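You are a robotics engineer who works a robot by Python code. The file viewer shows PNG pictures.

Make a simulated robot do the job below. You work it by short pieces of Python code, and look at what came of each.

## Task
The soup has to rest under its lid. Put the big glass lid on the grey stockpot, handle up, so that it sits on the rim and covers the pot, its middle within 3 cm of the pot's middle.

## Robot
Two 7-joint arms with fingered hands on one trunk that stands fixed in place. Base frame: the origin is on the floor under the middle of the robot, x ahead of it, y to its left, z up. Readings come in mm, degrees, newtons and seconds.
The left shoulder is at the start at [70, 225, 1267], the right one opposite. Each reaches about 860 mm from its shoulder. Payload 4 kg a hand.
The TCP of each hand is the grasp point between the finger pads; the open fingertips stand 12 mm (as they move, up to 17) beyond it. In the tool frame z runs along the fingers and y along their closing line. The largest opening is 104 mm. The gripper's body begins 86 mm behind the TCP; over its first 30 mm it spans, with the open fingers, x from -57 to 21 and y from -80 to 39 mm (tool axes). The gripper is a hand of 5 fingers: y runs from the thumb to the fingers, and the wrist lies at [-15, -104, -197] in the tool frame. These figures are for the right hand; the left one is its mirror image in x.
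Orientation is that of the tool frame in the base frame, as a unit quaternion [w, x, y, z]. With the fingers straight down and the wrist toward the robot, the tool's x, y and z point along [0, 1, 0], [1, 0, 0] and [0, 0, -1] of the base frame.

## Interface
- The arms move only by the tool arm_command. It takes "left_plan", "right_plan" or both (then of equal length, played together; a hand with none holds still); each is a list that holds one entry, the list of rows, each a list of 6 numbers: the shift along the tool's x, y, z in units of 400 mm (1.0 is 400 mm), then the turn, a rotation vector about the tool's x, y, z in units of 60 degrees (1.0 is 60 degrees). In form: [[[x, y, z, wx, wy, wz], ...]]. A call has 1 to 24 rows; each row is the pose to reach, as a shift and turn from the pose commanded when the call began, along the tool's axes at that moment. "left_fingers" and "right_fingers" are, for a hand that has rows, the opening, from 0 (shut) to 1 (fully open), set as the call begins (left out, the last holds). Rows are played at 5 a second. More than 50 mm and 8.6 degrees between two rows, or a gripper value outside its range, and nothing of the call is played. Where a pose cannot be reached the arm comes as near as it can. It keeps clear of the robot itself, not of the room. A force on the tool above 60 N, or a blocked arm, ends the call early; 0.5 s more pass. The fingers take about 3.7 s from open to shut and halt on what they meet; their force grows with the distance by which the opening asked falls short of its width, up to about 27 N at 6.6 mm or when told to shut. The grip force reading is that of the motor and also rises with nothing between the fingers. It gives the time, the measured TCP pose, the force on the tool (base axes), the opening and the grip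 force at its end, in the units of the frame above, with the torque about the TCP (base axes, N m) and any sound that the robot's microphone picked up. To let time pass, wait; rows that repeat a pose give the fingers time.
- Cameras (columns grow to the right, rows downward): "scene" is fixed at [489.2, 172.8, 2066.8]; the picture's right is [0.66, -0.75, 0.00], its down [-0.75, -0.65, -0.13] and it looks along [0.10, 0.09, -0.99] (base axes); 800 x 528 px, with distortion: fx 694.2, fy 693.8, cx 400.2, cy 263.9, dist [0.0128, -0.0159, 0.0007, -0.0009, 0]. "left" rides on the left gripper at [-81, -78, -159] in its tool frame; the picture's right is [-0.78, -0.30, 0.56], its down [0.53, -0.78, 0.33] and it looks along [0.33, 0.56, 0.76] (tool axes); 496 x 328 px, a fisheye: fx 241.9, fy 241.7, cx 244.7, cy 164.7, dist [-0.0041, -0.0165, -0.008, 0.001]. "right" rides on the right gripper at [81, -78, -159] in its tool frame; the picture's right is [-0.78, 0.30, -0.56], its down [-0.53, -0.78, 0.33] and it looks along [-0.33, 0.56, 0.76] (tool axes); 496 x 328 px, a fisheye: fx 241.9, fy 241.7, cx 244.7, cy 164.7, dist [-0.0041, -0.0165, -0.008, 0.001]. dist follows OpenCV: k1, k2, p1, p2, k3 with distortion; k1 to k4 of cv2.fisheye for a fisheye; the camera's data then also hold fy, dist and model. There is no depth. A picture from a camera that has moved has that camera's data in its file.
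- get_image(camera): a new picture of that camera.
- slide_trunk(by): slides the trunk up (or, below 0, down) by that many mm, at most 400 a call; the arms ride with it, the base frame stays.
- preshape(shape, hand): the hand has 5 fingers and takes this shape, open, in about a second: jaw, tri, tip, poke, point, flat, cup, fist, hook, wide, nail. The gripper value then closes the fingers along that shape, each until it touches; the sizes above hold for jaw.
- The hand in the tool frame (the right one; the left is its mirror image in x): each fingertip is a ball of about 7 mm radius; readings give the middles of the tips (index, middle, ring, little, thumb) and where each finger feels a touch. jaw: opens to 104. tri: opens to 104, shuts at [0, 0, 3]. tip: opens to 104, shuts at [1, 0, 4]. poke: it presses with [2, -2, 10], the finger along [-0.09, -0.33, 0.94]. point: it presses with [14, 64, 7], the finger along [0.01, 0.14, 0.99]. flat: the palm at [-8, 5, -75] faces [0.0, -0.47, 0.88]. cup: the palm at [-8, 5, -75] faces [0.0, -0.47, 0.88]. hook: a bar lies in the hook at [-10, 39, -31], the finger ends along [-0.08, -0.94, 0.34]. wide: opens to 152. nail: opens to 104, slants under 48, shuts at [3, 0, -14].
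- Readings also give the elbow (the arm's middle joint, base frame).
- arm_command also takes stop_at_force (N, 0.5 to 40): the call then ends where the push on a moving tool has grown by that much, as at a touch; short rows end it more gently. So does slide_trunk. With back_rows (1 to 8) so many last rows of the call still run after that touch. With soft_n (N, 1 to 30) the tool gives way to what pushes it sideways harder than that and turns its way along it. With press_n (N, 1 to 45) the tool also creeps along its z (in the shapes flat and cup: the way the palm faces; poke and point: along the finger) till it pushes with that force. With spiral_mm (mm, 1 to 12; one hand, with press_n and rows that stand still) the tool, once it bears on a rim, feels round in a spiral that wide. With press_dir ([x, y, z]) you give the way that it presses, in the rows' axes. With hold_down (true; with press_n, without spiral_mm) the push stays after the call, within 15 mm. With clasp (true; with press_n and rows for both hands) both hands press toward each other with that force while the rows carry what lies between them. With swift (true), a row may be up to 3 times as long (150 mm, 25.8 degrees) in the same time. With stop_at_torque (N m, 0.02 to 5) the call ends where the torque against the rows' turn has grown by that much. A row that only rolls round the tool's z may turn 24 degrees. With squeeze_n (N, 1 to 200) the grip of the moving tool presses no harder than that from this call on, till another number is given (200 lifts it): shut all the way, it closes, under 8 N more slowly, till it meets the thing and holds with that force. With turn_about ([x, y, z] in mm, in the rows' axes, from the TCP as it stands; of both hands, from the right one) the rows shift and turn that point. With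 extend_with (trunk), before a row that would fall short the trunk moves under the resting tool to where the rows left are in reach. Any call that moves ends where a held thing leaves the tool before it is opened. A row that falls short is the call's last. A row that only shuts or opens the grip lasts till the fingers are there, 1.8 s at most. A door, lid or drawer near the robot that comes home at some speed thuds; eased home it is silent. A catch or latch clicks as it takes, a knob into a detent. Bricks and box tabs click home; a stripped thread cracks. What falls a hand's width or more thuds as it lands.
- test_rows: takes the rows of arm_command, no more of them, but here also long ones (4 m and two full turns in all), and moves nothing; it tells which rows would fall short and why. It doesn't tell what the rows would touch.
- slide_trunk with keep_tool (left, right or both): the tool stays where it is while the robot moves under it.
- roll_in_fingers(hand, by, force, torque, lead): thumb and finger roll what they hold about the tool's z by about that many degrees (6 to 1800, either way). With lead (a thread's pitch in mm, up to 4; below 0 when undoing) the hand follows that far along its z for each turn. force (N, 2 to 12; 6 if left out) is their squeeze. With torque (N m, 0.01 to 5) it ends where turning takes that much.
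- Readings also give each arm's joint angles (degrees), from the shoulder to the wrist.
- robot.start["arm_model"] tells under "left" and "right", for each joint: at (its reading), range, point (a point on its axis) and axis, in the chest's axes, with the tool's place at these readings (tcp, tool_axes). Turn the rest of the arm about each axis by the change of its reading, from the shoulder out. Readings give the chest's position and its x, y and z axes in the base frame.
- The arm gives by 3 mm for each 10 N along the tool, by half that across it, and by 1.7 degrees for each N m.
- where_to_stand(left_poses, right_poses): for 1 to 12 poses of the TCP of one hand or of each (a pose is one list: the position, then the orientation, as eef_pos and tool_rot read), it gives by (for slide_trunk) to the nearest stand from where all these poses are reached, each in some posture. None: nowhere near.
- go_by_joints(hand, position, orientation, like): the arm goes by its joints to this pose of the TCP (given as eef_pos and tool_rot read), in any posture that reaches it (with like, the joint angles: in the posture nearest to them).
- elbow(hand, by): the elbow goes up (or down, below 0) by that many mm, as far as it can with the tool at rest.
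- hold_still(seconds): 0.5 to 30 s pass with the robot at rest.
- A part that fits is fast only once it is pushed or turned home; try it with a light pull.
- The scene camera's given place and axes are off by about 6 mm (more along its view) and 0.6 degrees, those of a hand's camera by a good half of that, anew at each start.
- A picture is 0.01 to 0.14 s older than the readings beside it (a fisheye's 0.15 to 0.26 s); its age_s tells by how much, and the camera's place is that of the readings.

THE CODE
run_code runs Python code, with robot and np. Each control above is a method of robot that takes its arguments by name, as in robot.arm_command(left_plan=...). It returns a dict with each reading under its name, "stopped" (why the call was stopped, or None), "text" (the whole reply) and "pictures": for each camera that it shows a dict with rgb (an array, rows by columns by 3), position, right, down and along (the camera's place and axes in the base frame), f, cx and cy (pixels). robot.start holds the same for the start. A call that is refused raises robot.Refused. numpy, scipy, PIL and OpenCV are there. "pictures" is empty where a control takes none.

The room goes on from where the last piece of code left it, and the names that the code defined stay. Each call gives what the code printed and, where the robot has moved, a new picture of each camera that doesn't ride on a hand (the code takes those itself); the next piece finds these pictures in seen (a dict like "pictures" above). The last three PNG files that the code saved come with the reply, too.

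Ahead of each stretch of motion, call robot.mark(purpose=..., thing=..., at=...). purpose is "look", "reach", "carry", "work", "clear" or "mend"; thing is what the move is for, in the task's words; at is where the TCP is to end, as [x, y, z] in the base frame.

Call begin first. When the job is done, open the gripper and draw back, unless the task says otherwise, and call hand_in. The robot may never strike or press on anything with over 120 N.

Request:
begin()

```text
The code runs in /workdir/runs/start0.
clock: 0.0
left_eef_pos: [342.2, 431.4, 1286.3]
left_tool_rot: [0.001, 0.707, 0.707, -0.001]
left_force: [-0.4, -0.5, 0.0]
left_torque: [-0.01, 0.04, 0.01]
left_finger_gap: 103.5
left_gripper_force: 0.0
left_shape: jaw
left_fingertips: [[-5.2, 57.1, 2.9], [10.9, 58.7, 4.3], [27.9, 59.7, 0.0], [42.3, 57.0, -18.8], [-0.1, -58.8, 3.0]]
left_joint angles: [59.2, 113.8, -23.7, 120.7, 109.2, -79.2, 19.6]
left_elbow: [-27.0, 529.0, 1345.5]
right_eef_pos: [371.3, 39.5, 1375.3]
right_tool_rot: [0.001, 0.707, 0.707, 0.0]
right_force: [-0.1, 0.5, 0.4]
right_torque: [0.01, -0.02, -0.01]
right_finger_gap: 103.7
right_gripper_force: 0.0
right_shape: jaw
right_fingertips: [[6.5, 58.2, 2.9], [-10.7, 58.8, 4.2], [-28.1, 58.8, -0.2], [-43.2, 56.8, -19.0], [-0.3, -60.0, 2.0]]
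right_joint angles: [144.7, 13.9, -87.3, 100.7, -71.8, 93.4, -92.2]
right_elbow: [258.5, -286.6, 1534.8]
trunk travel left (down, up): [-762.0, 178.0]
chest position: [0.6, 0.2, 1266.5]
chest axes: [[1.0, -0.0002, -0.0001], [0.0002, 1.0, -0.0002], [0.0001, 0.0002, 1.0]]
at 0 s; pictures: scene
```

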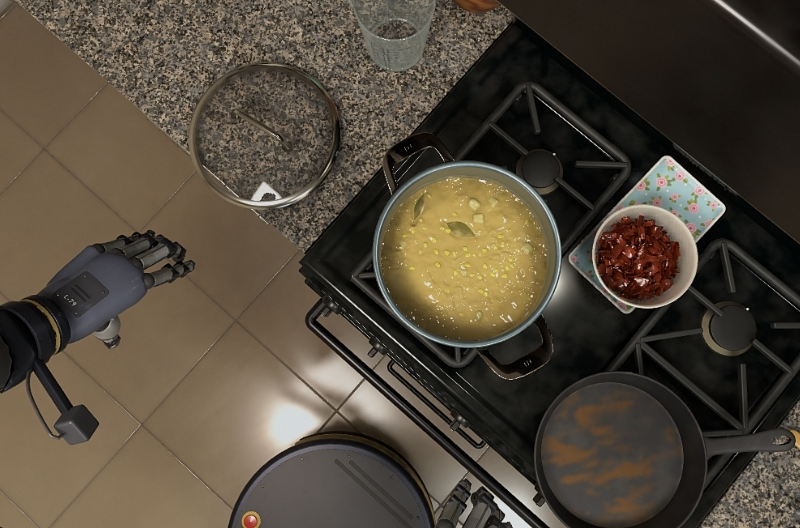

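```python
from PIL import Image
import cv2
print(robot.start.keys())
P={}
for c in ['scene','left','right']:
    r=robot.get_image(camera=c)
    p=r['pictures'][c]; P[c]=p
    print(c,{k:v for k,v in p.items() if k!='rgb'})
    Image.fromarray(p['rgb']).resize((p['rgb'].shape[1]*2,p['rgb'].shape[0]*2),Image.LANCZOS).save(c+'.png')
print(robot.start['arm_model'])
```

```text
dict_keys(['stopped', 'text', 'clock', 'left_eef_pos', 'left_tool_rot', 'left_force', 'left_torque', 'left_finger_gap', 'left_gripper_force', 'left_shape', 'left_fingertips', 'left_joint angles', 'left_elbow', 'right_eef_pos', 'right_tool_rot', 'right_force', 'right_torque', 'right_finger_gap', 'right_gripper_force', 'right_shape', 'right_fingertips', 'right_joint angles', 'right_elbow', 'trunk travel left (down, up)', 'chest position', 'chest axes', 'pictures', 'arm_model'])
scene {'position': array([ 489.2,  172.8, 2066.8]), 'right': array([ 0.6574, -0.7536,  0.    ]), 'down': array([-0.7468, -0.6515, -0.1339]), 'along': array([ 0.1009,  0.088 , -0.991 ]), 'f': 694.2, 'cx': 400.2, 'cy': 263.9, 'fy': 693.8, 'dist': array([ 0.0128, -0.0159,  0.0007, -0.0009,  0.    ]), 'model': 'radial', 'age_s': 0.082}
left {'position': array([ 264.2,  348.7, 1446.3]), 'right': array([-0.2973, -0.7764, -0.5557]), 'down': array([-0.7766,  0.5352, -0.3323]), 'along': array([ 0.5554,  0.3327, -0.7621]), 'f': 241.9, 'cx': 244.7, 'cy': 164.7, 'fy': 241.7, 'dist': array([-0.0041, -0.0165, -0.008 ,  0.001 ]), 'model': 'fisheye', 'age_s': 0.189}
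right {'position': array([ 293.5,  117.6, 1531.4]), 'right': array([ 0.296 , -0.7761,  0.5568]), 'down': array([-0.7761, -0.5353, -0.3335]), 'along': array([ 0.5569, -0.3334, -0.7608]), 'f': 241.9, 'cx': 244.7, 'cy': 164.7, 'fy': 241.7, 'dist': array([-0.0041, -0.0165, -0.008 ,  0.001 ]), 'model': 'fisheye', 'age_s': 0.224}
{'left': {'at': [59.16, 113.76, -23.68, 120.73, 109.22, -79.23, 19.59], 'range': [[-66.0, 170.0], [-23.0, 147.0], [-147.0, 147.0], [2.0, 144.0], [-164.0, 164.0], [-115.0, 115.0], [-172.0, 172.0]], 'point': [[69.9, 154.8, 0.1], [69.9, 224.8, 0.1], [35.6, 315.4, 20.6], [-28.6, 530.0, 80.3], [57.9, 514.8, 130.5], [237.4, 445.5, 216.6], [270.6, 445.5, 172.7]], 'axis': [[0.0, -1.0, -0.0002], [0.5125, -0.0002, 0.8587], [0.3459, -0.9152, -0.2066], [0.514, 0.3691, -0.7743], [-0.8515, 0.3288, -0.4085], [-0.2672, -0.9424, -0.2014], [-0.6023, 0.0002, 0.7983]], 'slides': [False, False, False, False, False, False, False], 'tcp': [342.0, 430.4, 19.4], 'tool_axes': [[-0.0004, 1.0, -0.0005], [1.0, 0.0004, 0.0006], [0.0006, -0.0005, -1.0]]}, 'right': {'at': [144.72, 13.89, -87.34, 100.74, -71.78, 93.44, -92.18], 'range': [[-66.0, 170.0], [-23.0, 147.0], [-147.0, 147.0], [2.0, 144.0], [-164.0, 164.0], [-115.0, 115.0], [-172.0, 172.0]], 'point': [[69.9, -155.2, 0.0], [69.9, -225.2, 0.0], [125.4, -249.0, 78.5], [256.9, -285.1, 266.0], [267.7, -187.3, 289.5], [266.5, 23.0, 304.5], [299.6, 23.0, 260.5]], 'axis': [[0.0, -1.0, -0.0002], [0.8164, 0.0001, -0.5775], [0.5606, -0.2402, 0.7925], [-0.8219, -0.0451, 0.5678], [-0.0056, 0.9975, 0.0711], [-0.7979, 0.0384, -0.6015], [0.6019, 0.0001, -0.7985]], 'slides': [False, False, False, False, False, False, False], 'tcp': [371.0, 38.0, 107.2], 'tool_axes': [[0.0002, 1.0, 0.0003], [1.0, -0.0002, 0.0002], [0.0002, 0.0003, -1.0]]}}
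at 0 s; pictures: scene.png, left.png, right.png
```

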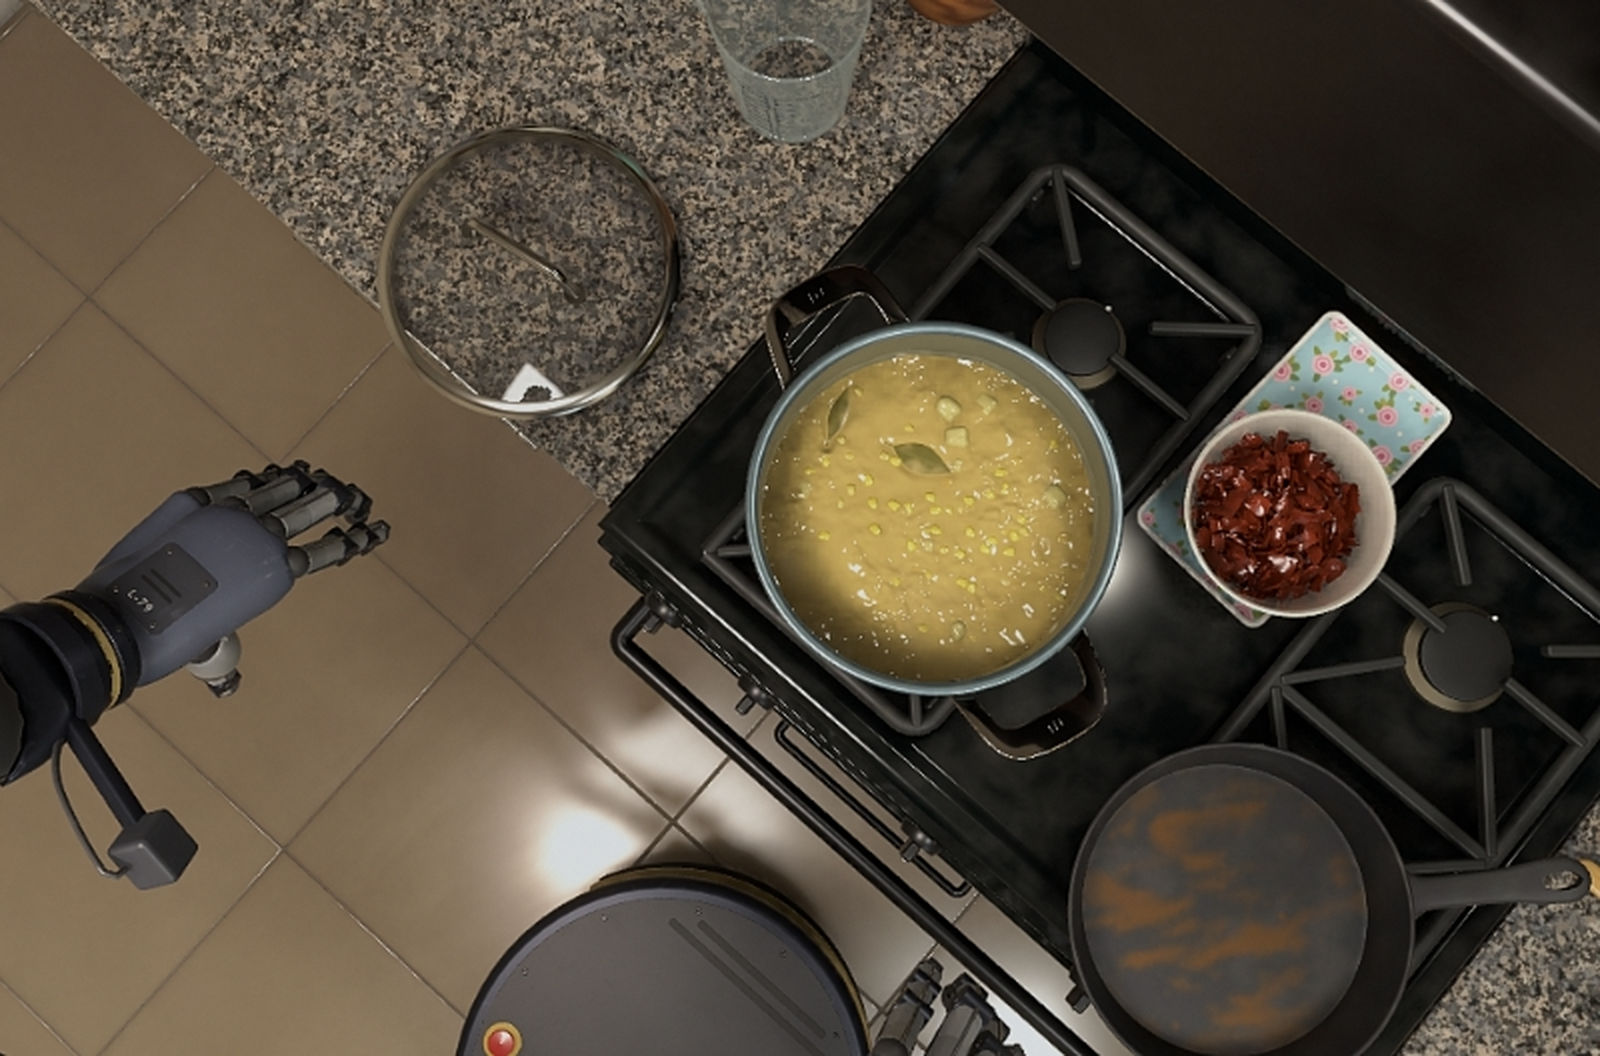

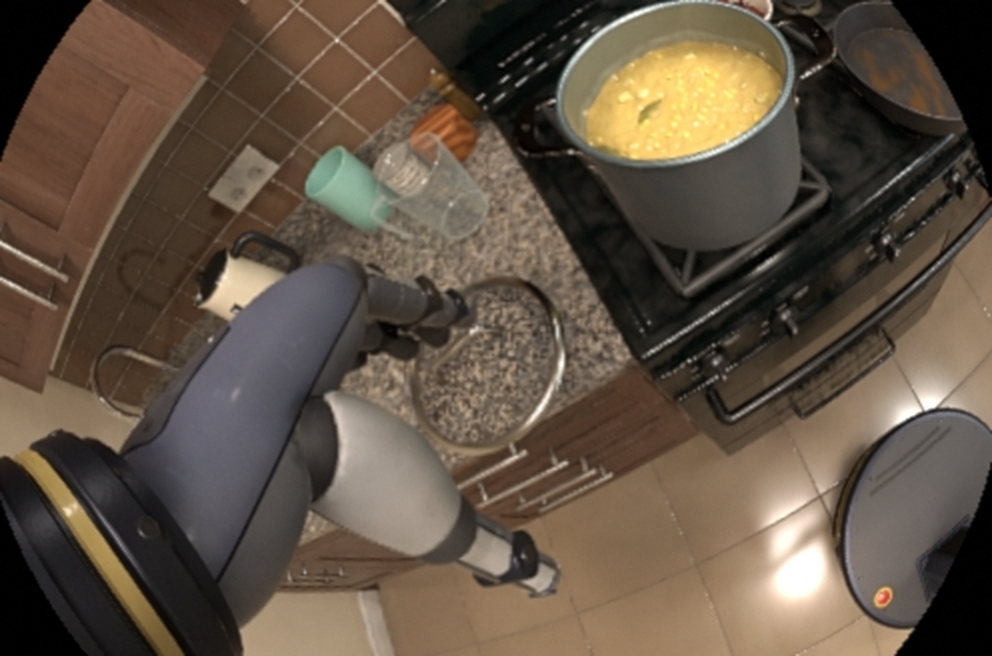

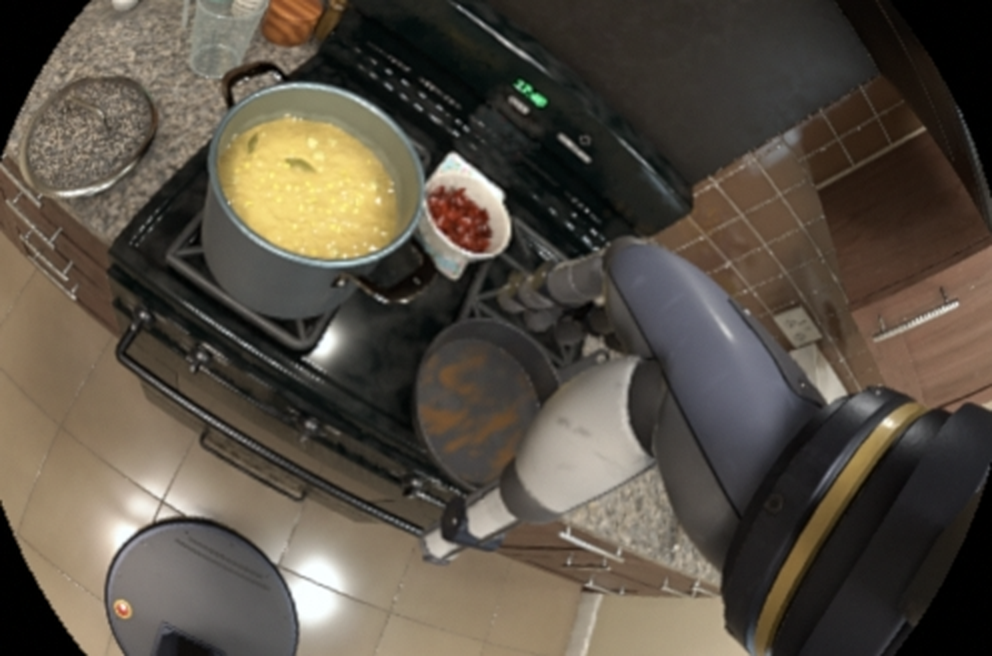

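```python
def Kd(p):
    return np.array([[p['f'],0,p['cx']],[0,p['fy'],p['cy']],[0,0,1.]]), np.array(p['dist'],float)
def Rm(p):
    R=np.array([p['right'],p['down'],p['along']]); u,s,v=np.linalg.svd(R); return u@v
def proj(p,X):
    X=np.atleast_2d(np.array(X,float)); C=(X-p['position'])@Rm(p).T
    K,d=Kd(p)
    if p['model']=='fisheye':
        r=np.hypot(C[:,0],C[:,1]); th=np.arctan2(r,C[:,2])
        td=th*(1+d[0]*th**2+d[1]*th**4+d[2]*th**6+d[3]*th**8)
        return np.stack([K[0,0]*td*C[:,0]/r+K[0,2],K[1,1]*td*C[:,1]/r+K[1,2]],1)
    return cv2.projectPoints(C.reshape(-1,1,3),np.zeros(3),np.zeros(3),K,d)[0].reshape(-1,2)
def ray(p,uv):
    K,d=Kd(p); uv=np.array(uv,float).reshape(-1,1,2)
    n=(cv2.fisheye.undistortPoints(uv,K,d) if p['model']=='fisheye' else cv2.undistortPoints(uv,K,d)).reshape(-1,2)
    v=np.c_[n,np.ones(len(n))]@Rm(p); return v/np.linalg.norm(v,axis=1,keepdims=True)
def onz(p,uv,z):
    v=ray(p,uv); return p['position']+v*((z-p['position'][2])/v[:,2])[:,None]
def tri(obs):
    A=np.zeros((3,3));b=np.zeros(3)
    for p,uv in obs:
        v=ray(p,uv)[0];M=np.eye(3)-np.outer(v,v);A+=M;b+=M@p['position']
    X=np.linalg.solve(A,b)
    return X,[ (proj(p,X)[0]-uv).round(1) for p,uv in obs]
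def crop(p,x0,y0,x1,y1,s,name,curves=(),grid=True,gamma=1.0):
    im=p['rgb'][y0:y1,x0:x1]
    im=(255*(im/255.)**gamma).astype(np.uint8)
    im=cv2.resize(im,None,fx=s,fy=s,interpolation=cv2.INTER_CUBIC).copy()
    T=lambda uv:(np.array(uv,float)-[x0,y0]+0.5)*s-0.5
    if grid:
        st=10 if s>=6 else 20
        for x in range((x0//st+1)*st,x1,st):
            u=int(T([x,0])[0]); cv2.line(im,(u,0),(u,8),(255,255,0),1); cv2.putText(im,str(x),(u-12,20),0,0.4,(255,255,0),1)
        for y in range((y0//st+1)*st,y1,st):
            v=int(T([0,y])[1]); cv2.line(im,(0,v),(8,v),(255,255,0),1); cv2.putText(im,str(y),(10,v+4),0,0.4,(255,255,0),1)
    for X,col in curves:
        for q in T(proj(p,X)):
            if np.all(np.abs(q)<5000): cv2.circle(im,(int(round(q[0])),int(round(q[1]))),1,col,-1)
    Image.fromarray(im).save(name)
crop(P['scene'],175,50,355,225,6,'a.png',gamma=0.8)
crop(P['left'],190,125,300,240,9,'b.png')
crop(P['right'],0,25,95,110,10,'c.png')
```

```text
at 0 s; pictures: a.png, b.png, c.png
```

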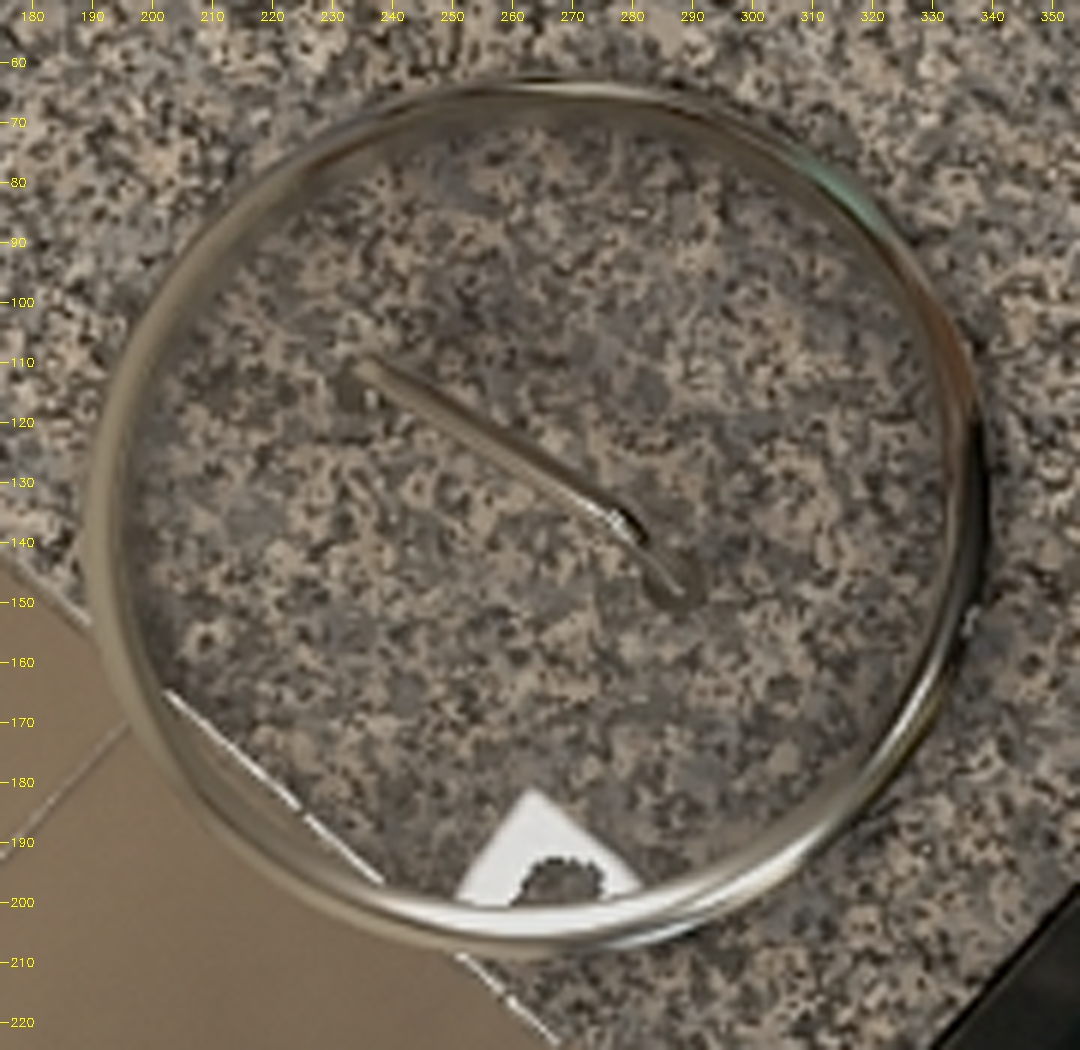

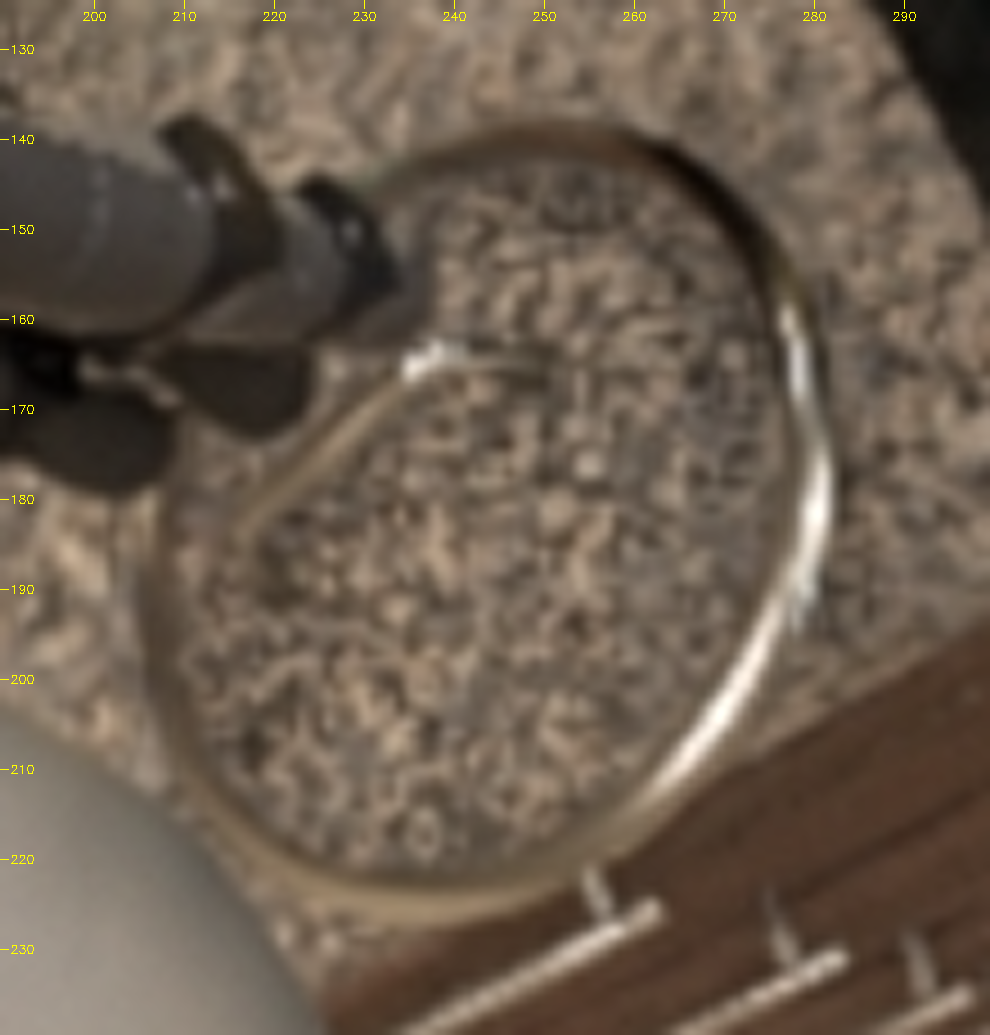

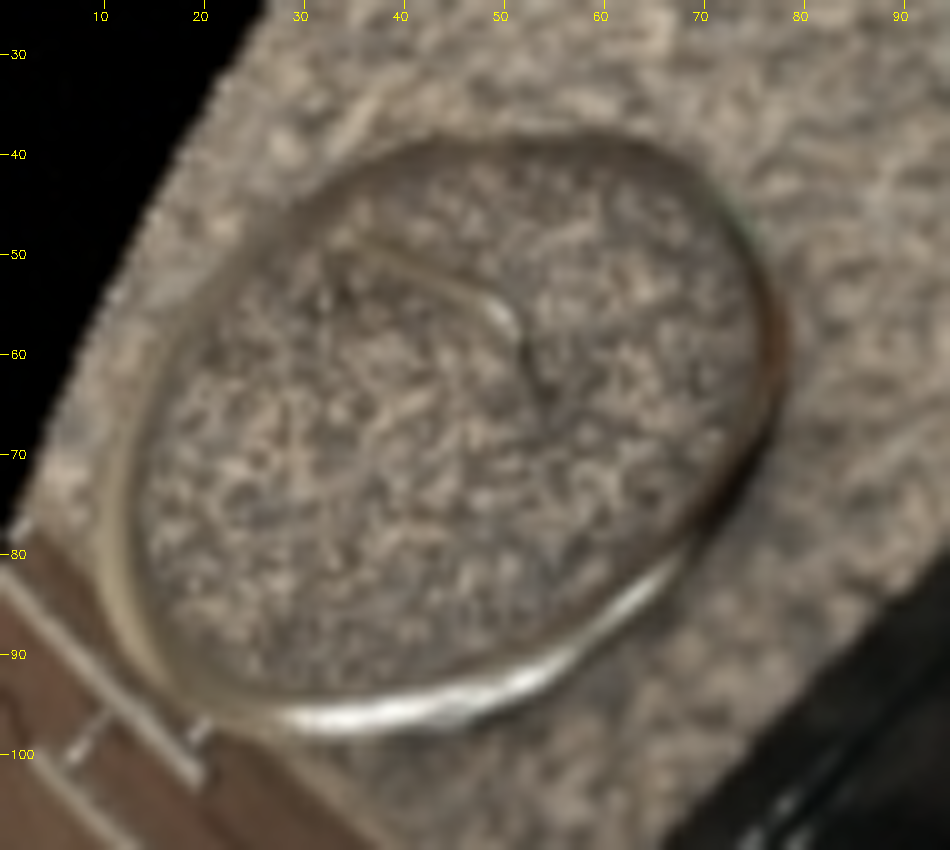

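```python
from scipy.optimize import least_squares
S,L,Rr=P['scene'],P['left'],P['right']
print('foot R',tri([(S,(287,147)),(L,(249.5,166)),(Rr,(54,65))]))
print('foot L',tri([(S,(235,114)),(L,(221,188)),(Rr,(34,54))]))
print('knee R',tri([(S,(278,136)),(L,(237,164.5)),(Rr,(50,55))]))
print('knee L',tri([(S,(237,111)),(L,(217,181)),(Rr,(35,49))]))
def circ(c,r,n=360):
    t=np.linspace(0,2*np.pi,n,endpoint=False); return np.c_[c[0]+r*np.cos(t),c[1]+r*np.sin(t),np.full(n,c[2])]
def fitc(obs,x0):
    def f(x):
        o=[]
        for p,pts in obs:
            Q=onz(p,pts,x[2]); d=np.linalg.norm(Q[:,:2]-x[:2],axis=1,keepdims=True)
            Q2=Q.copy(); Q2[:,:2]=x[:2]+(Q[:,:2]-x[:2])/d*x[3]
            o+=list(np.linalg.norm(proj(p,Q2)-np.array(pts),axis=1)*np.sign(d[:,0]-x[3]))
        return np.array(o)
    r=least_squares(f,x0); return r.x.round(1), r.fun.round(1)
lidS=[(189,137),(265,62.5),(339,132),(262,209),(209.5,86),(320,83),(316.5,187),(210,188)]
lidL=[(252,138),(282,179),(236,227),(205,193),(274,150),(266,213),(215,219)]
lidR=[(58,37.5),(78.5,58),(9.3,79),(33,98),(66,85),(25,48)]
print(fitc([(S,lidS),(L,lidL),(Rr,lidR)],[600,560,920,120]))
print(fitc([(S,lidS),(L,lidL)],[600,560,920,120]))
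print('corner',tri([(S,(306,252)),(L,(319,180)),(Rr,(55,123))]))
crop(S,360,120,580,390,4,'a.png')
crop(L,250,0,425,150,6,'b.png')
crop(Rr,75,20,230,180,6,'c.png')
```

```text
foot R (array([631.98883761, 555.14240621, 927.93603501]), [array([-1.5, -3. ]), array([ 1.9, -2.3]), array([-1.6,  1. ])])
foot L (array([615.60379489, 655.93517623, 937.56099763]), [array([-1.2, -2.6]), array([ 2.5, -2. ]), array([-1.7,  0.2])])
knee R (array([628.99043023, 568.11206814, 969.20534387]), [array([-3.8, -3.4]), array([ 2.5, -2.6]), array([-0.9,  0.7])])
knee L (array([616.80991474, 642.38196983, 970.4647558 ]), [array([-1.4, -2. ]), array([ 2.6, -1.1]), array([-0.9, -0.6])])
(array([622.6, 605.7, 906.2, 131.6]), array([-3.1, -1.8,  0.6,  1.3, -2.6,  1.3,  1.8, -0.8, -1.5, -1.6,  3.6,
        3.8, -3.6,  0.7,  5.2,  1.1,  0.6, -0.3, -1.8,  0.4,  0.7]))
(array([623.4, 607.8, 900. , 132.3]), array([-3. , -1.7,  0.6,  1.3, -2.5,  1.4,  1.8, -0.8, -0.5, -2.2,  3. ,
        4.4, -3.3, -0.2,  5.2]))
corner (array([516.29345474, 421.84755154, 867.77674272]), [array([-3.1, -0.6]), array([-0.9, -1.5]), array([0.8, 1.7])])
at 0 s; pictures: a.png, b.png, c.png
```

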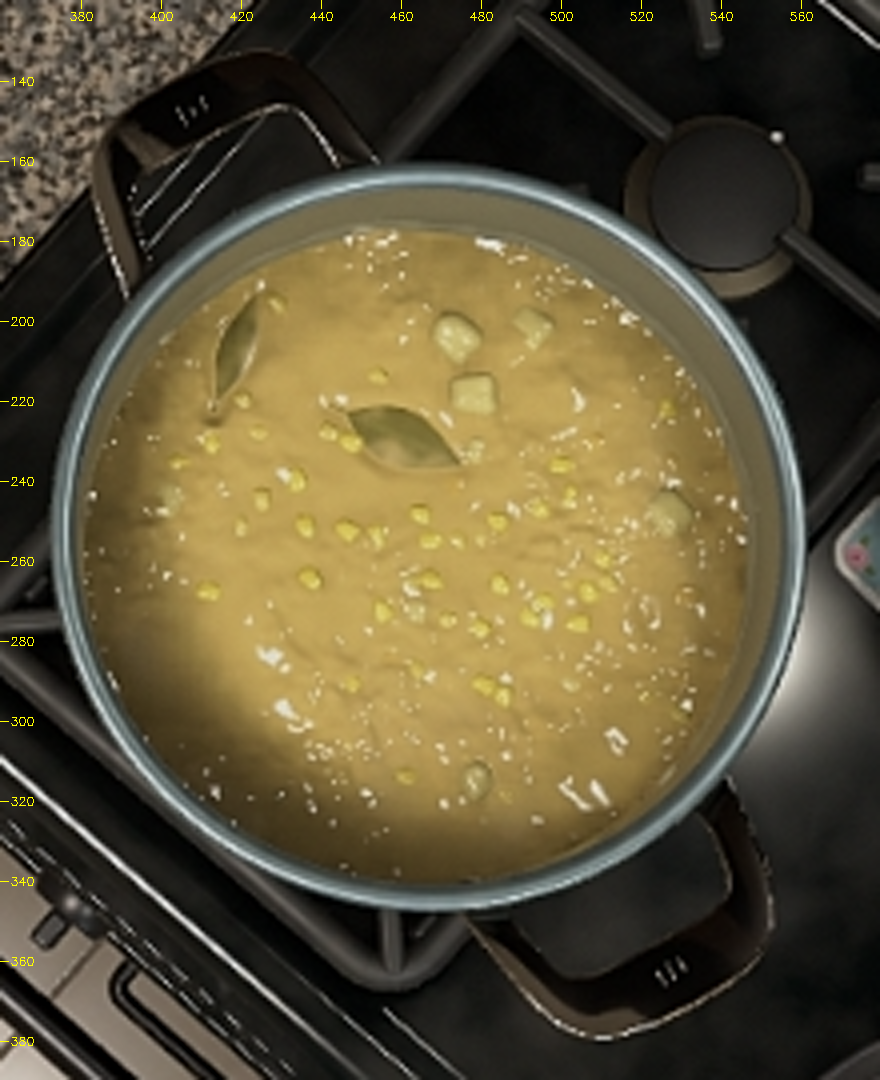

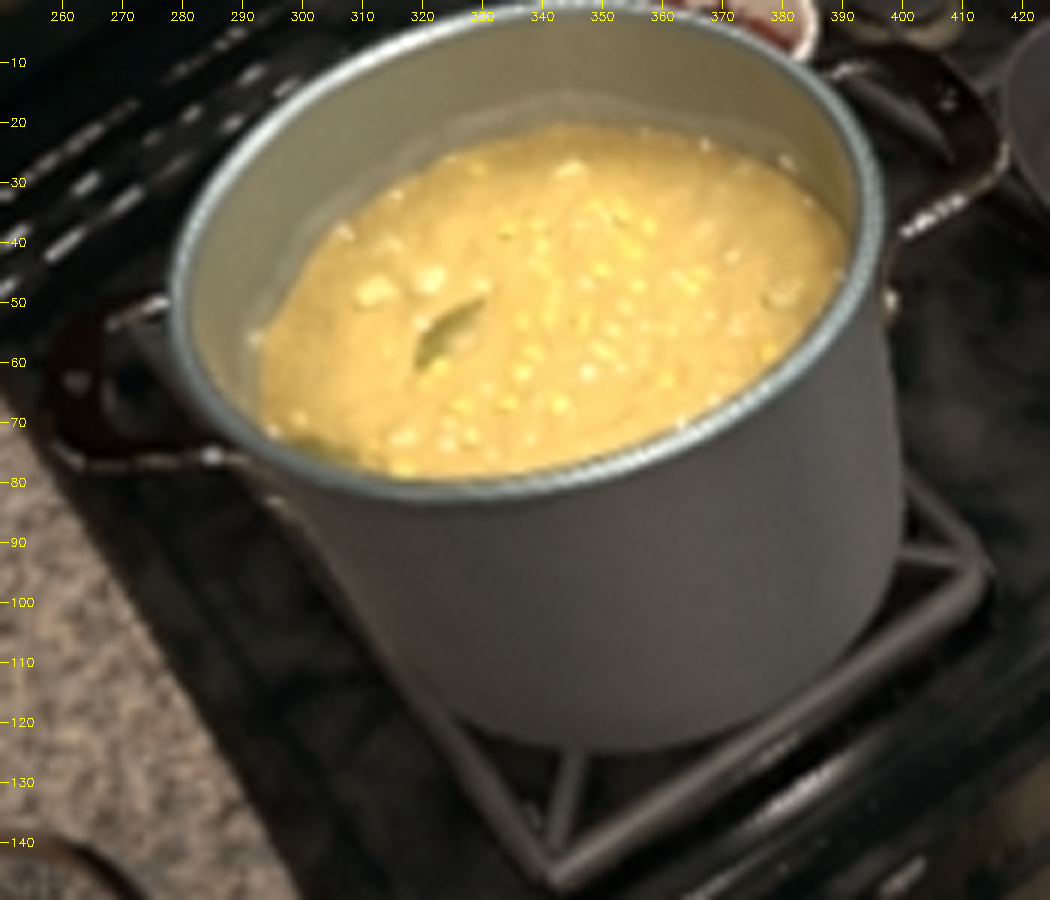

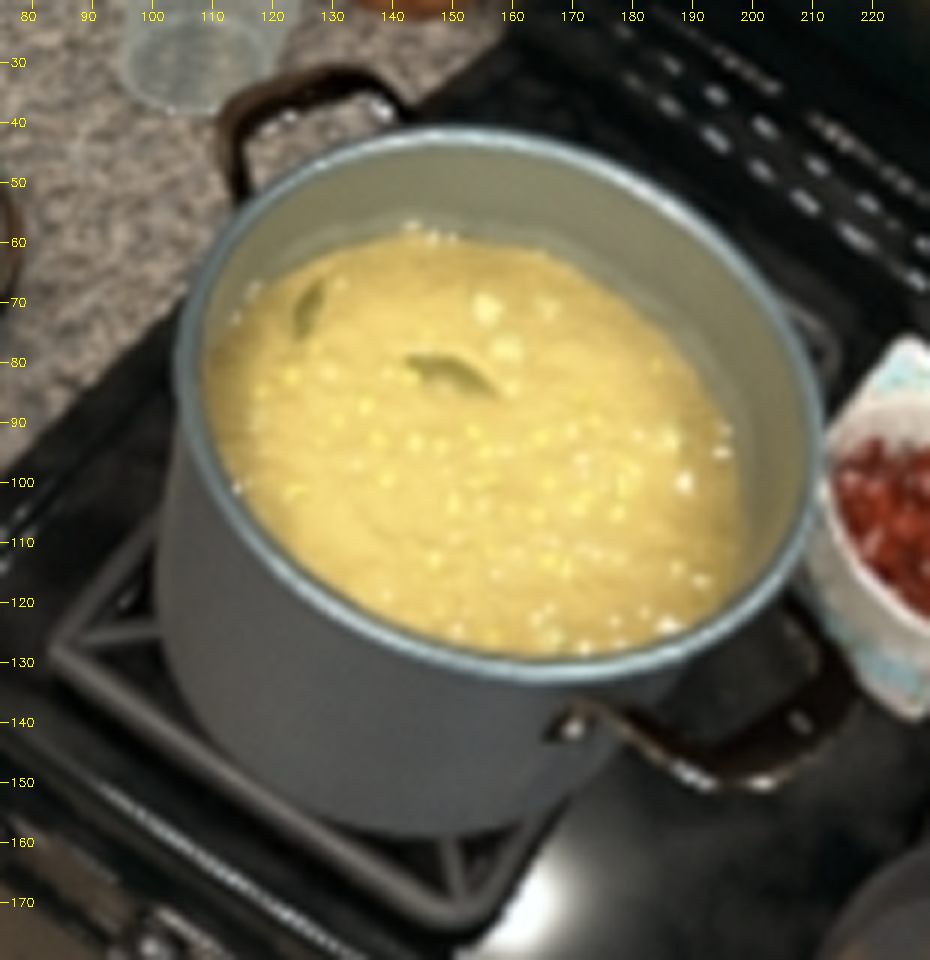

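```python
from scipy.spatial.transform import Rotation as Rot
def c2(pts,x0,y0,s): return [((u+.5)/s-.5+x0,(v+.5)/s-.5+y0) for u,v in pts]
potS=c2([(425,167),(52,535),(806,540),(440,911),(160,272),(696,275),(697,803),(165,803)],360,120,4)
potL=c2([(168,305),(885,215),(450,503),(290,92),(800,58),(762,405),(250,452),(440,17),(620,478)],250,0,6)
potR=c2([(455,127),(174,365),(826,455),(550,683),(690,200),(260,188),(300,595),(750,612)],75,20,6)
print(fitc([(S,potS),(L,potL),(Rr,potR)],[650,200,1100,130]))
pts=[{'scene':(527.5,362.5),'left':(407.7,16),'right':(207.7,139.5)},
{'scene':(474,204),'left':(312,48),'right':(155.7,71)},
{'scene':(478,218),'left':(321,46),'right':(159,78)},
{'scene':(475,235.5),'left':(331,49.5),'right':(157.5,85.5)},
{'scene':(353,276.5),'left':(343,145),'right':(84,128)},
{'scene':(458,365),'left':(412.5,94),'right':(151,172)},
{'scene':(408,147),'left':(262.5,63)},
{'scene':(287,147),'left':(249.5,166),'right':(54,65)},
{'scene':(235,114),'left':(221,188),'right':(34,54)},
{'scene':(278,136),'left':(237,164.5),'right':(50,55)},
]
def adj(p,d):
    q=dict(p); R=Rot.from_rotvec(np.radians(d[3:6])).as_matrix(); M=Rm(p)@R.T
    q['position']=p['position']+d[:3]; q['right'],q['down'],q['along']=M; return q
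def cres(p,pts,x):
    Q=onz(p,pts,x[2]); d=np.linalg.norm(Q[:,:2]-x[:2],axis=1,keepdims=True)
    Q2=Q.copy(); Q2[:,:2]=x[:2]+(Q[:,:2]-x[:2])/d*x[3]
    return list(np.linalg.norm(proj(p,Q2)-np.array(pts),axis=1)*np.sign(d[:,0]-x[3]))
names=['scene','left','right']
X0=[tri([(P[c],uv) for c,uv in o.items()])[0] for o in pts]
def f(x):
    C={c:adj(P[c],x[6*i:6*i+6]) for i,c in enumerate(names)}
    o=list(x[:6]/[4,4,7,.4,.4,.4])+list(x[6:12]/[2.3,2.3,2.3,.23,.23,.23])+list(x[12:18]/[2.3,2.3,2.3,.23,.23,.23])
    for c,a,b in zip(names,[potS,potL,potR],[lidS,lidL,lidR]):
        o+=list(np.array(cres(C[c],a,x[18:22]))/0.6)+list(np.array(cres(C[c],b,x[22:26]))/1.0)
    for k,ob in enumerate(pts):
        for c,uv in ob.items(): o+=list((proj(C[c],x[26+3*k:29+3*k])[0]-uv)/0.8)
    return np.array(o)
r=least_squares(f,np.r_[np.zeros(18),650,200,1100,130,622,605,906,130,np.ravel(X0)],loss='soft_l1')
x=r.x; np.set_printoptions(suppress=True,precision=2,linewidth=150)
print(x[:18].reshape(3,6)); print('pot',x[18:22],'lid',x[22:26]); print(x[26:].reshape(-1,3)); print(r.fun.round(1))
C={c:adj(P[c],x[6*i:6*i+6]) for i,c in enumerate(names)}; xb=x.copy()
```

```text
(array([ 660.1,  199.1, 1107.6,  133.1]), array([-1.6, -1.4, -0.6, -0.7, -1.2, -0.2, -0.7, -0.7,  1. ,  2.1,  1.8,
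        1.7,  1.2,  1.9,  1.4,  1. ,  2.3,  0.9, -1. ,  0.5, -0.8,  2.4,
        0.3, -1.4, -1. ]))
[[-1.24 -0.45  3.92  0.3   0.33 -0.15]
 [ 9.78 -1.09 -2.41 -0.24  0.15  0.03]
 [-3.1   1.3   1.57  0.32  0.1   0.12]]
pot [ 651.99  202.52 1118.74  130.73] lid [615.05 602.99 923.3  129.58]
[[ 591.47   41.96 1113.09]
 [ 725.87  243.63 1055.2 ]
 [ 713.45  224.84 1054.95]
 [ 691.31  212.14 1050.13]
 [ 529.95  322.5   938.37]
 [ 533.65  101.05  939.38]
 [ 713.9   363.23 1114.55]
 [ 621.58  550.01  947.08]
 [ 606.5   650.45  954.78]
 [ 620.57  562.21  984.48]]
[-0.3 -0.1  0.6  0.8  0.8 -0.4  4.3 -0.5 -1.  -1.1  0.6  0.1 -1.3  0.6  0.7  1.4  0.5  0.5 -0.9 -0.4 -0.2 -0.1  0.2  0.7 -0.3  0.3 -0.7 -0.3 -0.7
  0.5 -0.   1.1  0.2 -0.  -0.2  0.1  0.4  1.7 -0.1 -0.4  0.1  0.8  0.8 -0.  -0.   0.   0.2 -0.8 -0.2  0.7 -0.3 -0.7 -0.5  1.2  1.8 -0.4  0.2 -0.7
 -0.2 -0.2  0.2 -0.5  0.9  0.3  0.2 -0.1 -0.4 -1.2 -1.4  1.5 -0.1 -0.   0.2  0.2  0.3 -0.2  0.2  0.4 -0.1  0.6  0.  -0.9 -0.3 -0.1 -0.3 -0.1  0.5
  0.6  0.4  0.8 -1.3  0.4  0.1 -0.3 -0.4 -0.4  0.1 -0.1  0.8  0.4  0.2  0.3 -0.6  0.2  0.2 -0.1  0.  -0.3 -1.3  0.1  1.   0.1 -0.2  0.8 -1.4 -0.8
 -0.9 -0.4  1.2 -0.9  0.2  0.3]
at 0 s; pictures: none, as the robot has not moved
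```

```python
def q2R(q): return Rot.from_quat([q[1],q[2],q[3],q[0]]).as_matrix()
def R2q(R): q=Rot.from_matrix(R).as_quat(); return [q[3],q[0],q[1],q[2]]
R0=np.array([[0,1,0],[1,0,0],[0,0,-1.]])
def Ryaw(a): return Rot.from_euler('z',a,degrees=True).as_matrix()@R0
st=robot.start
def tips(st,h='left'): return np.array(st[h+'_fingertips'])@q2R(st[h+'_tool_rot']).T+st[h+'_eef_pos']
def ball(p,c,r=7):
    v=c-p['position'];v/=np.linalg.norm(v);a=np.cross(v,[1,0,0]);a/=np.linalg.norm(a);b=np.cross(v,a);t=np.linspace(0,6.28,40)
    return c+r*(np.outer(np.cos(t),a)+np.outer(np.sin(t),b))
T=tips(st)
crop(L,160,120,310,320,5,'a.png',[(np.vstack([ball(L,t) for t in T]),(255,0,0))])
crop(S,80,215,215,365,7,'b.png',[(np.vstack([ball(S,t) for t in T]),(255,0,0))],gamma=0.7)
def rows_for(p0,Ra,poses):
    return [[ list(map(float,np.r_[Ra.T@(np.array(p)-p0)/400, np.degrees(Rot.from_matrix(Ra.T@R).as_rotvec())/60])) for p,R in poses]]
p0=np.array(st['left_eef_pos']);Ra=q2R(st['left_tool_rot'])
way=[([480,530,1200],Ryaw(4)),([615,600,1080],Ryaw(8.5)),([615,600,980],Ryaw(8.5)),([615,590,1230],Ryaw(8.5)),([635,400,1240],Ryaw(0)),([652,200,1230],Ryaw(-10)),([652,200,1180],Ryaw(-10))]
print(robot.test_rows(left_plan=rows_for(p0,Ra,way))['text'])
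```

```text
every row is in reach
left fingertips at the last pose, as now bent (base frame): [[708.0, 184.0, 1177.0], [712.0, 200.0, 1176.0], [716.0, 217.0, 1180.0], [716.0, 232.0, 1199.0], [594.0, 210.0, 1178.0]]
at 0 s; pictures: scene, a.png, b.png
```

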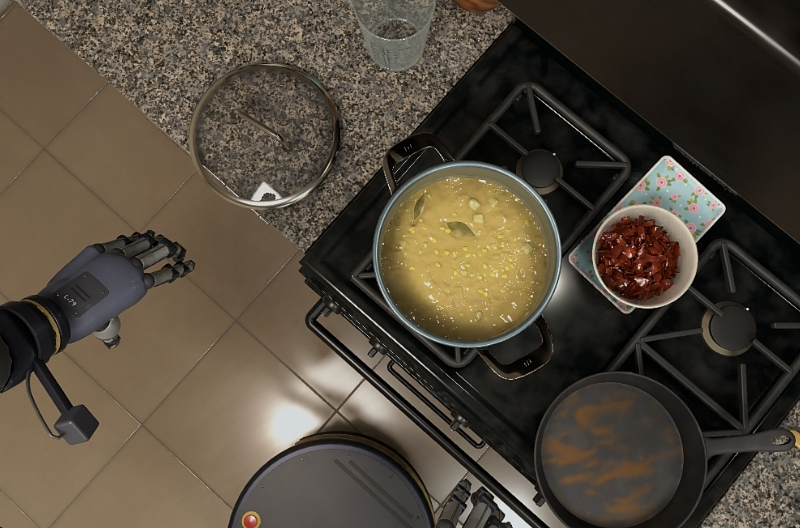

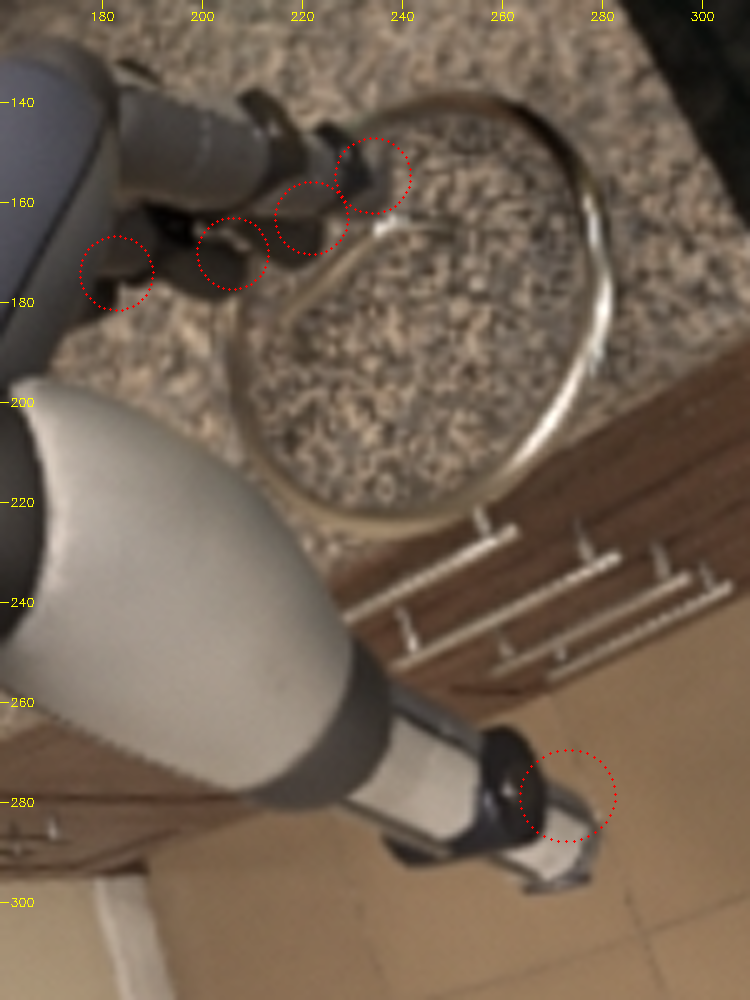

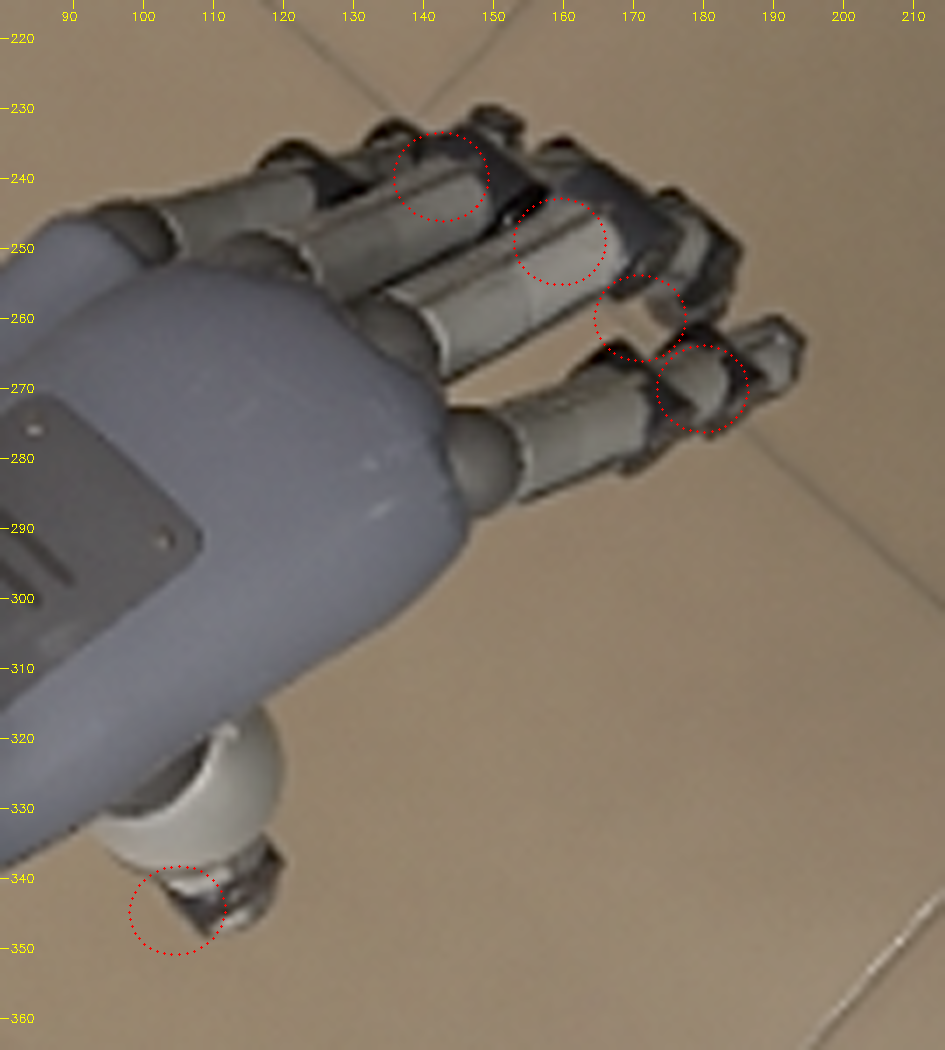

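```python
tipobs=[('scene',T[0],(188.5,265.5),1.5),('scene',T[1],(179,255),1.5),('scene',T[4],(113,341),2),
 ('left',T[0],(230.5,157.5),1.2),('left',T[1],(217.5,166.5),1.2),('left',T[2],(202,173),1.2),('left',T[4],(270,287),2.5)]
def f2(x):
    C={c:adj(P[c],x[6*i:6*i+6]) for i,c in enumerate(names)}
    o=f(x); o[:18]*=0.65
    return np.r_[o,np.ravel([(proj(C[c],X)[0]-uv)/s for c,X,uv,s in tipobs])]
r=least_squares(f2,xb); x=r.x
print(x[:18].reshape(3,6)); print('pot',x[18:22],'lid',x[22:26]); print(x[26:].reshape(-1,3)); print(r.fun.round(1))
C={c:adj(P[c],x[6*i:6*i+6]) for i,c in enumerate(names)}; xb=x.copy()
print(tri([(C['scene'],(237,111)),(C['left'],(217,181)),(C['right'],(35,49))]))
```

```text
[[-2.5  -1.75  0.05  0.34  0.53 -0.03]
 [ 5.96 -1.22 -4.34 -0.35  0.32  0.1 ]
 [-5.54  0.98  0.97  0.3   0.43  0.18]]
pot [ 647.04  202.23 1116.34  130.5 ] lid [608.92 602.29 920.57 129.44]
[[ 587.18   41.77 1110.86]
 [ 720.59  243.44 1052.35]
 [ 708.26  224.6  1052.01]
 [ 686.11  211.95 1047.47]
 [ 524.37  321.8   935.98]
 [ 528.49  100.7   937.09]
 [ 708.67  362.83 1111.46]
 [ 615.64  549.15  944.51]
 [ 600.25  649.38  952.56]
 [ 614.71  561.57  981.83]]
[-0.4 -0.3  0.   0.6  0.9 -0.   1.7 -0.3 -1.2 -1.   0.9  0.3 -1.6  0.3  0.3  0.8  1.2  0.5 -1.  -0.5 -0.3 -0.1  0.1  0.6 -0.3  0.1 -0.6 -0.4 -0.7
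  0.5  0.   1.1  0.3  0.  -0.2  0.1  0.6  1.4 -0.  -0.4  0.3  0.6  0.9  0.   0.  -0.1  0.1 -0.7 -0.2  0.6 -0.5 -0.5 -0.6  1.1  1.4 -0.3  0.1 -0.7
 -0.3 -0.3  0.4 -0.6  0.8  0.4  0.3 -0.1 -0.5 -1.2 -1.3  1.3 -0.1 -0.   0.2  0.3  0.4 -0.3  0.2  0.4 -0.   0.6  0.1 -0.9 -0.3 -0.1 -0.3 -0.1  0.5
  0.5  0.3  0.9 -1.2  0.4  0.3 -0.2 -0.5 -0.3  0.   0.1  0.9  0.3  0.2  0.2 -0.5  0.2  0.4 -0.1 -0.  -0.3 -1.1  0.2  1.   0.2 -0.3  0.8 -1.3 -0.7
 -0.9 -0.5  1.1 -0.9  0.4  0.3 -0.1  0.2  0.3  0.5  0.6 -0.5 -0.1  0.2  0.3 -0.1 -0.2  0.4 -0.1 -0.3]
(array([603.22, 635.87, 982.11]), [array([1.7, 0.8]), array([0.3, 1.3]), array([ 0.2, -1.1])])
at 0 s; pictures: none, as the robot has not moved
```

```python
from scipy.spatial.transform import Slerp
from math import comb
cmd={'p':p0.copy(),'R':Ra.copy()}
def bez(ctrl,R1,n,ease=True):
    ctrl=np.array([cmd['p']]+list(ctrl),float);k=len(ctrl)-1
    t=np.linspace(0,1,500);B=sum(comb(k,i)*np.outer(t**i*(1-t)**(k-i),ctrl[i]) for i in range(k+1))
    s=np.r_[0,np.cumsum(np.linalg.norm(np.diff(B,axis=0),axis=1))]
    u=np.arange(1,n+1)/n
    if ease: u=0.25*u+0.75*(3*u**2-2*u**3)
    sl=Slerp([0,1],Rot.from_matrix([cmd['R'],R1]))
    return [(np.array([np.interp(a*s[-1],s,B[:,j]) for j in range(3)]),sl(min(a,1)).as_matrix()) for a in u]
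def go(poses,**kw):
    global last
    last=robot.arm_command(left_plan=rows_for(cmd['p'],cmd['R'],poses),**kw)
    if last['stopped'] is None: cmd['p'],cmd['R']=np.array(poses[-1][0],float),poses[-1][1]
    else: cmd['p'],cmd['R']=np.array(last['left_eef_pos']),q2R(last['left_tool_rot'])
    print('\n'.join(l for l in last['text'].split('\n') if not l.startswith(('right','chest axes'))))
    return last
def pic(c): return robot.get_image(camera=c)['pictures'][c]
pre=[608,596,1035]
robot.mark(purpose='reach',thing='big glass lid',at=pre)
go(bez([[590,585,1220],pre],Ryaw(8.7),14),left_fingers=0.5)
L1=pic('left'); st1=last
crop(L1,130,90,400,328,4,'a.png')
```

```text
clock: 3.5
left_eef_pos: [608.5, 597.0, 1033.4]
left_tool_rot: [0.0, 0.652, 0.758, 0.0]
left_force: [-0.7, 0.1, 0.5]
left_torque: [0.02, 0.0, -0.01]
left_finger_gap: 52.1
left_gripper_force: 0.1
left_shape: jaw
left_fingertips: [[-5.9, 34.0, 4.1], [11.3, 33.2, 3.8], [26.3, 33.4, 0.2], [42.6, 35.3, -12.2], [-0.2, -34.0, 3.1]]
left_joint angles: [47.9, 58.5, -20.8, 61.3, 59.8, -68.4, -6.5]
left_elbow: [214.0, 502.8, 1160.9]
left joints allow a turn about the tool's z of: [40.0, -110.0]
trunk travel left (down, up): [-762.0, 178.0]
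chest position: [0.4, 0.2, 1266.4]
at 3 s; pictures: scene, a.png
```

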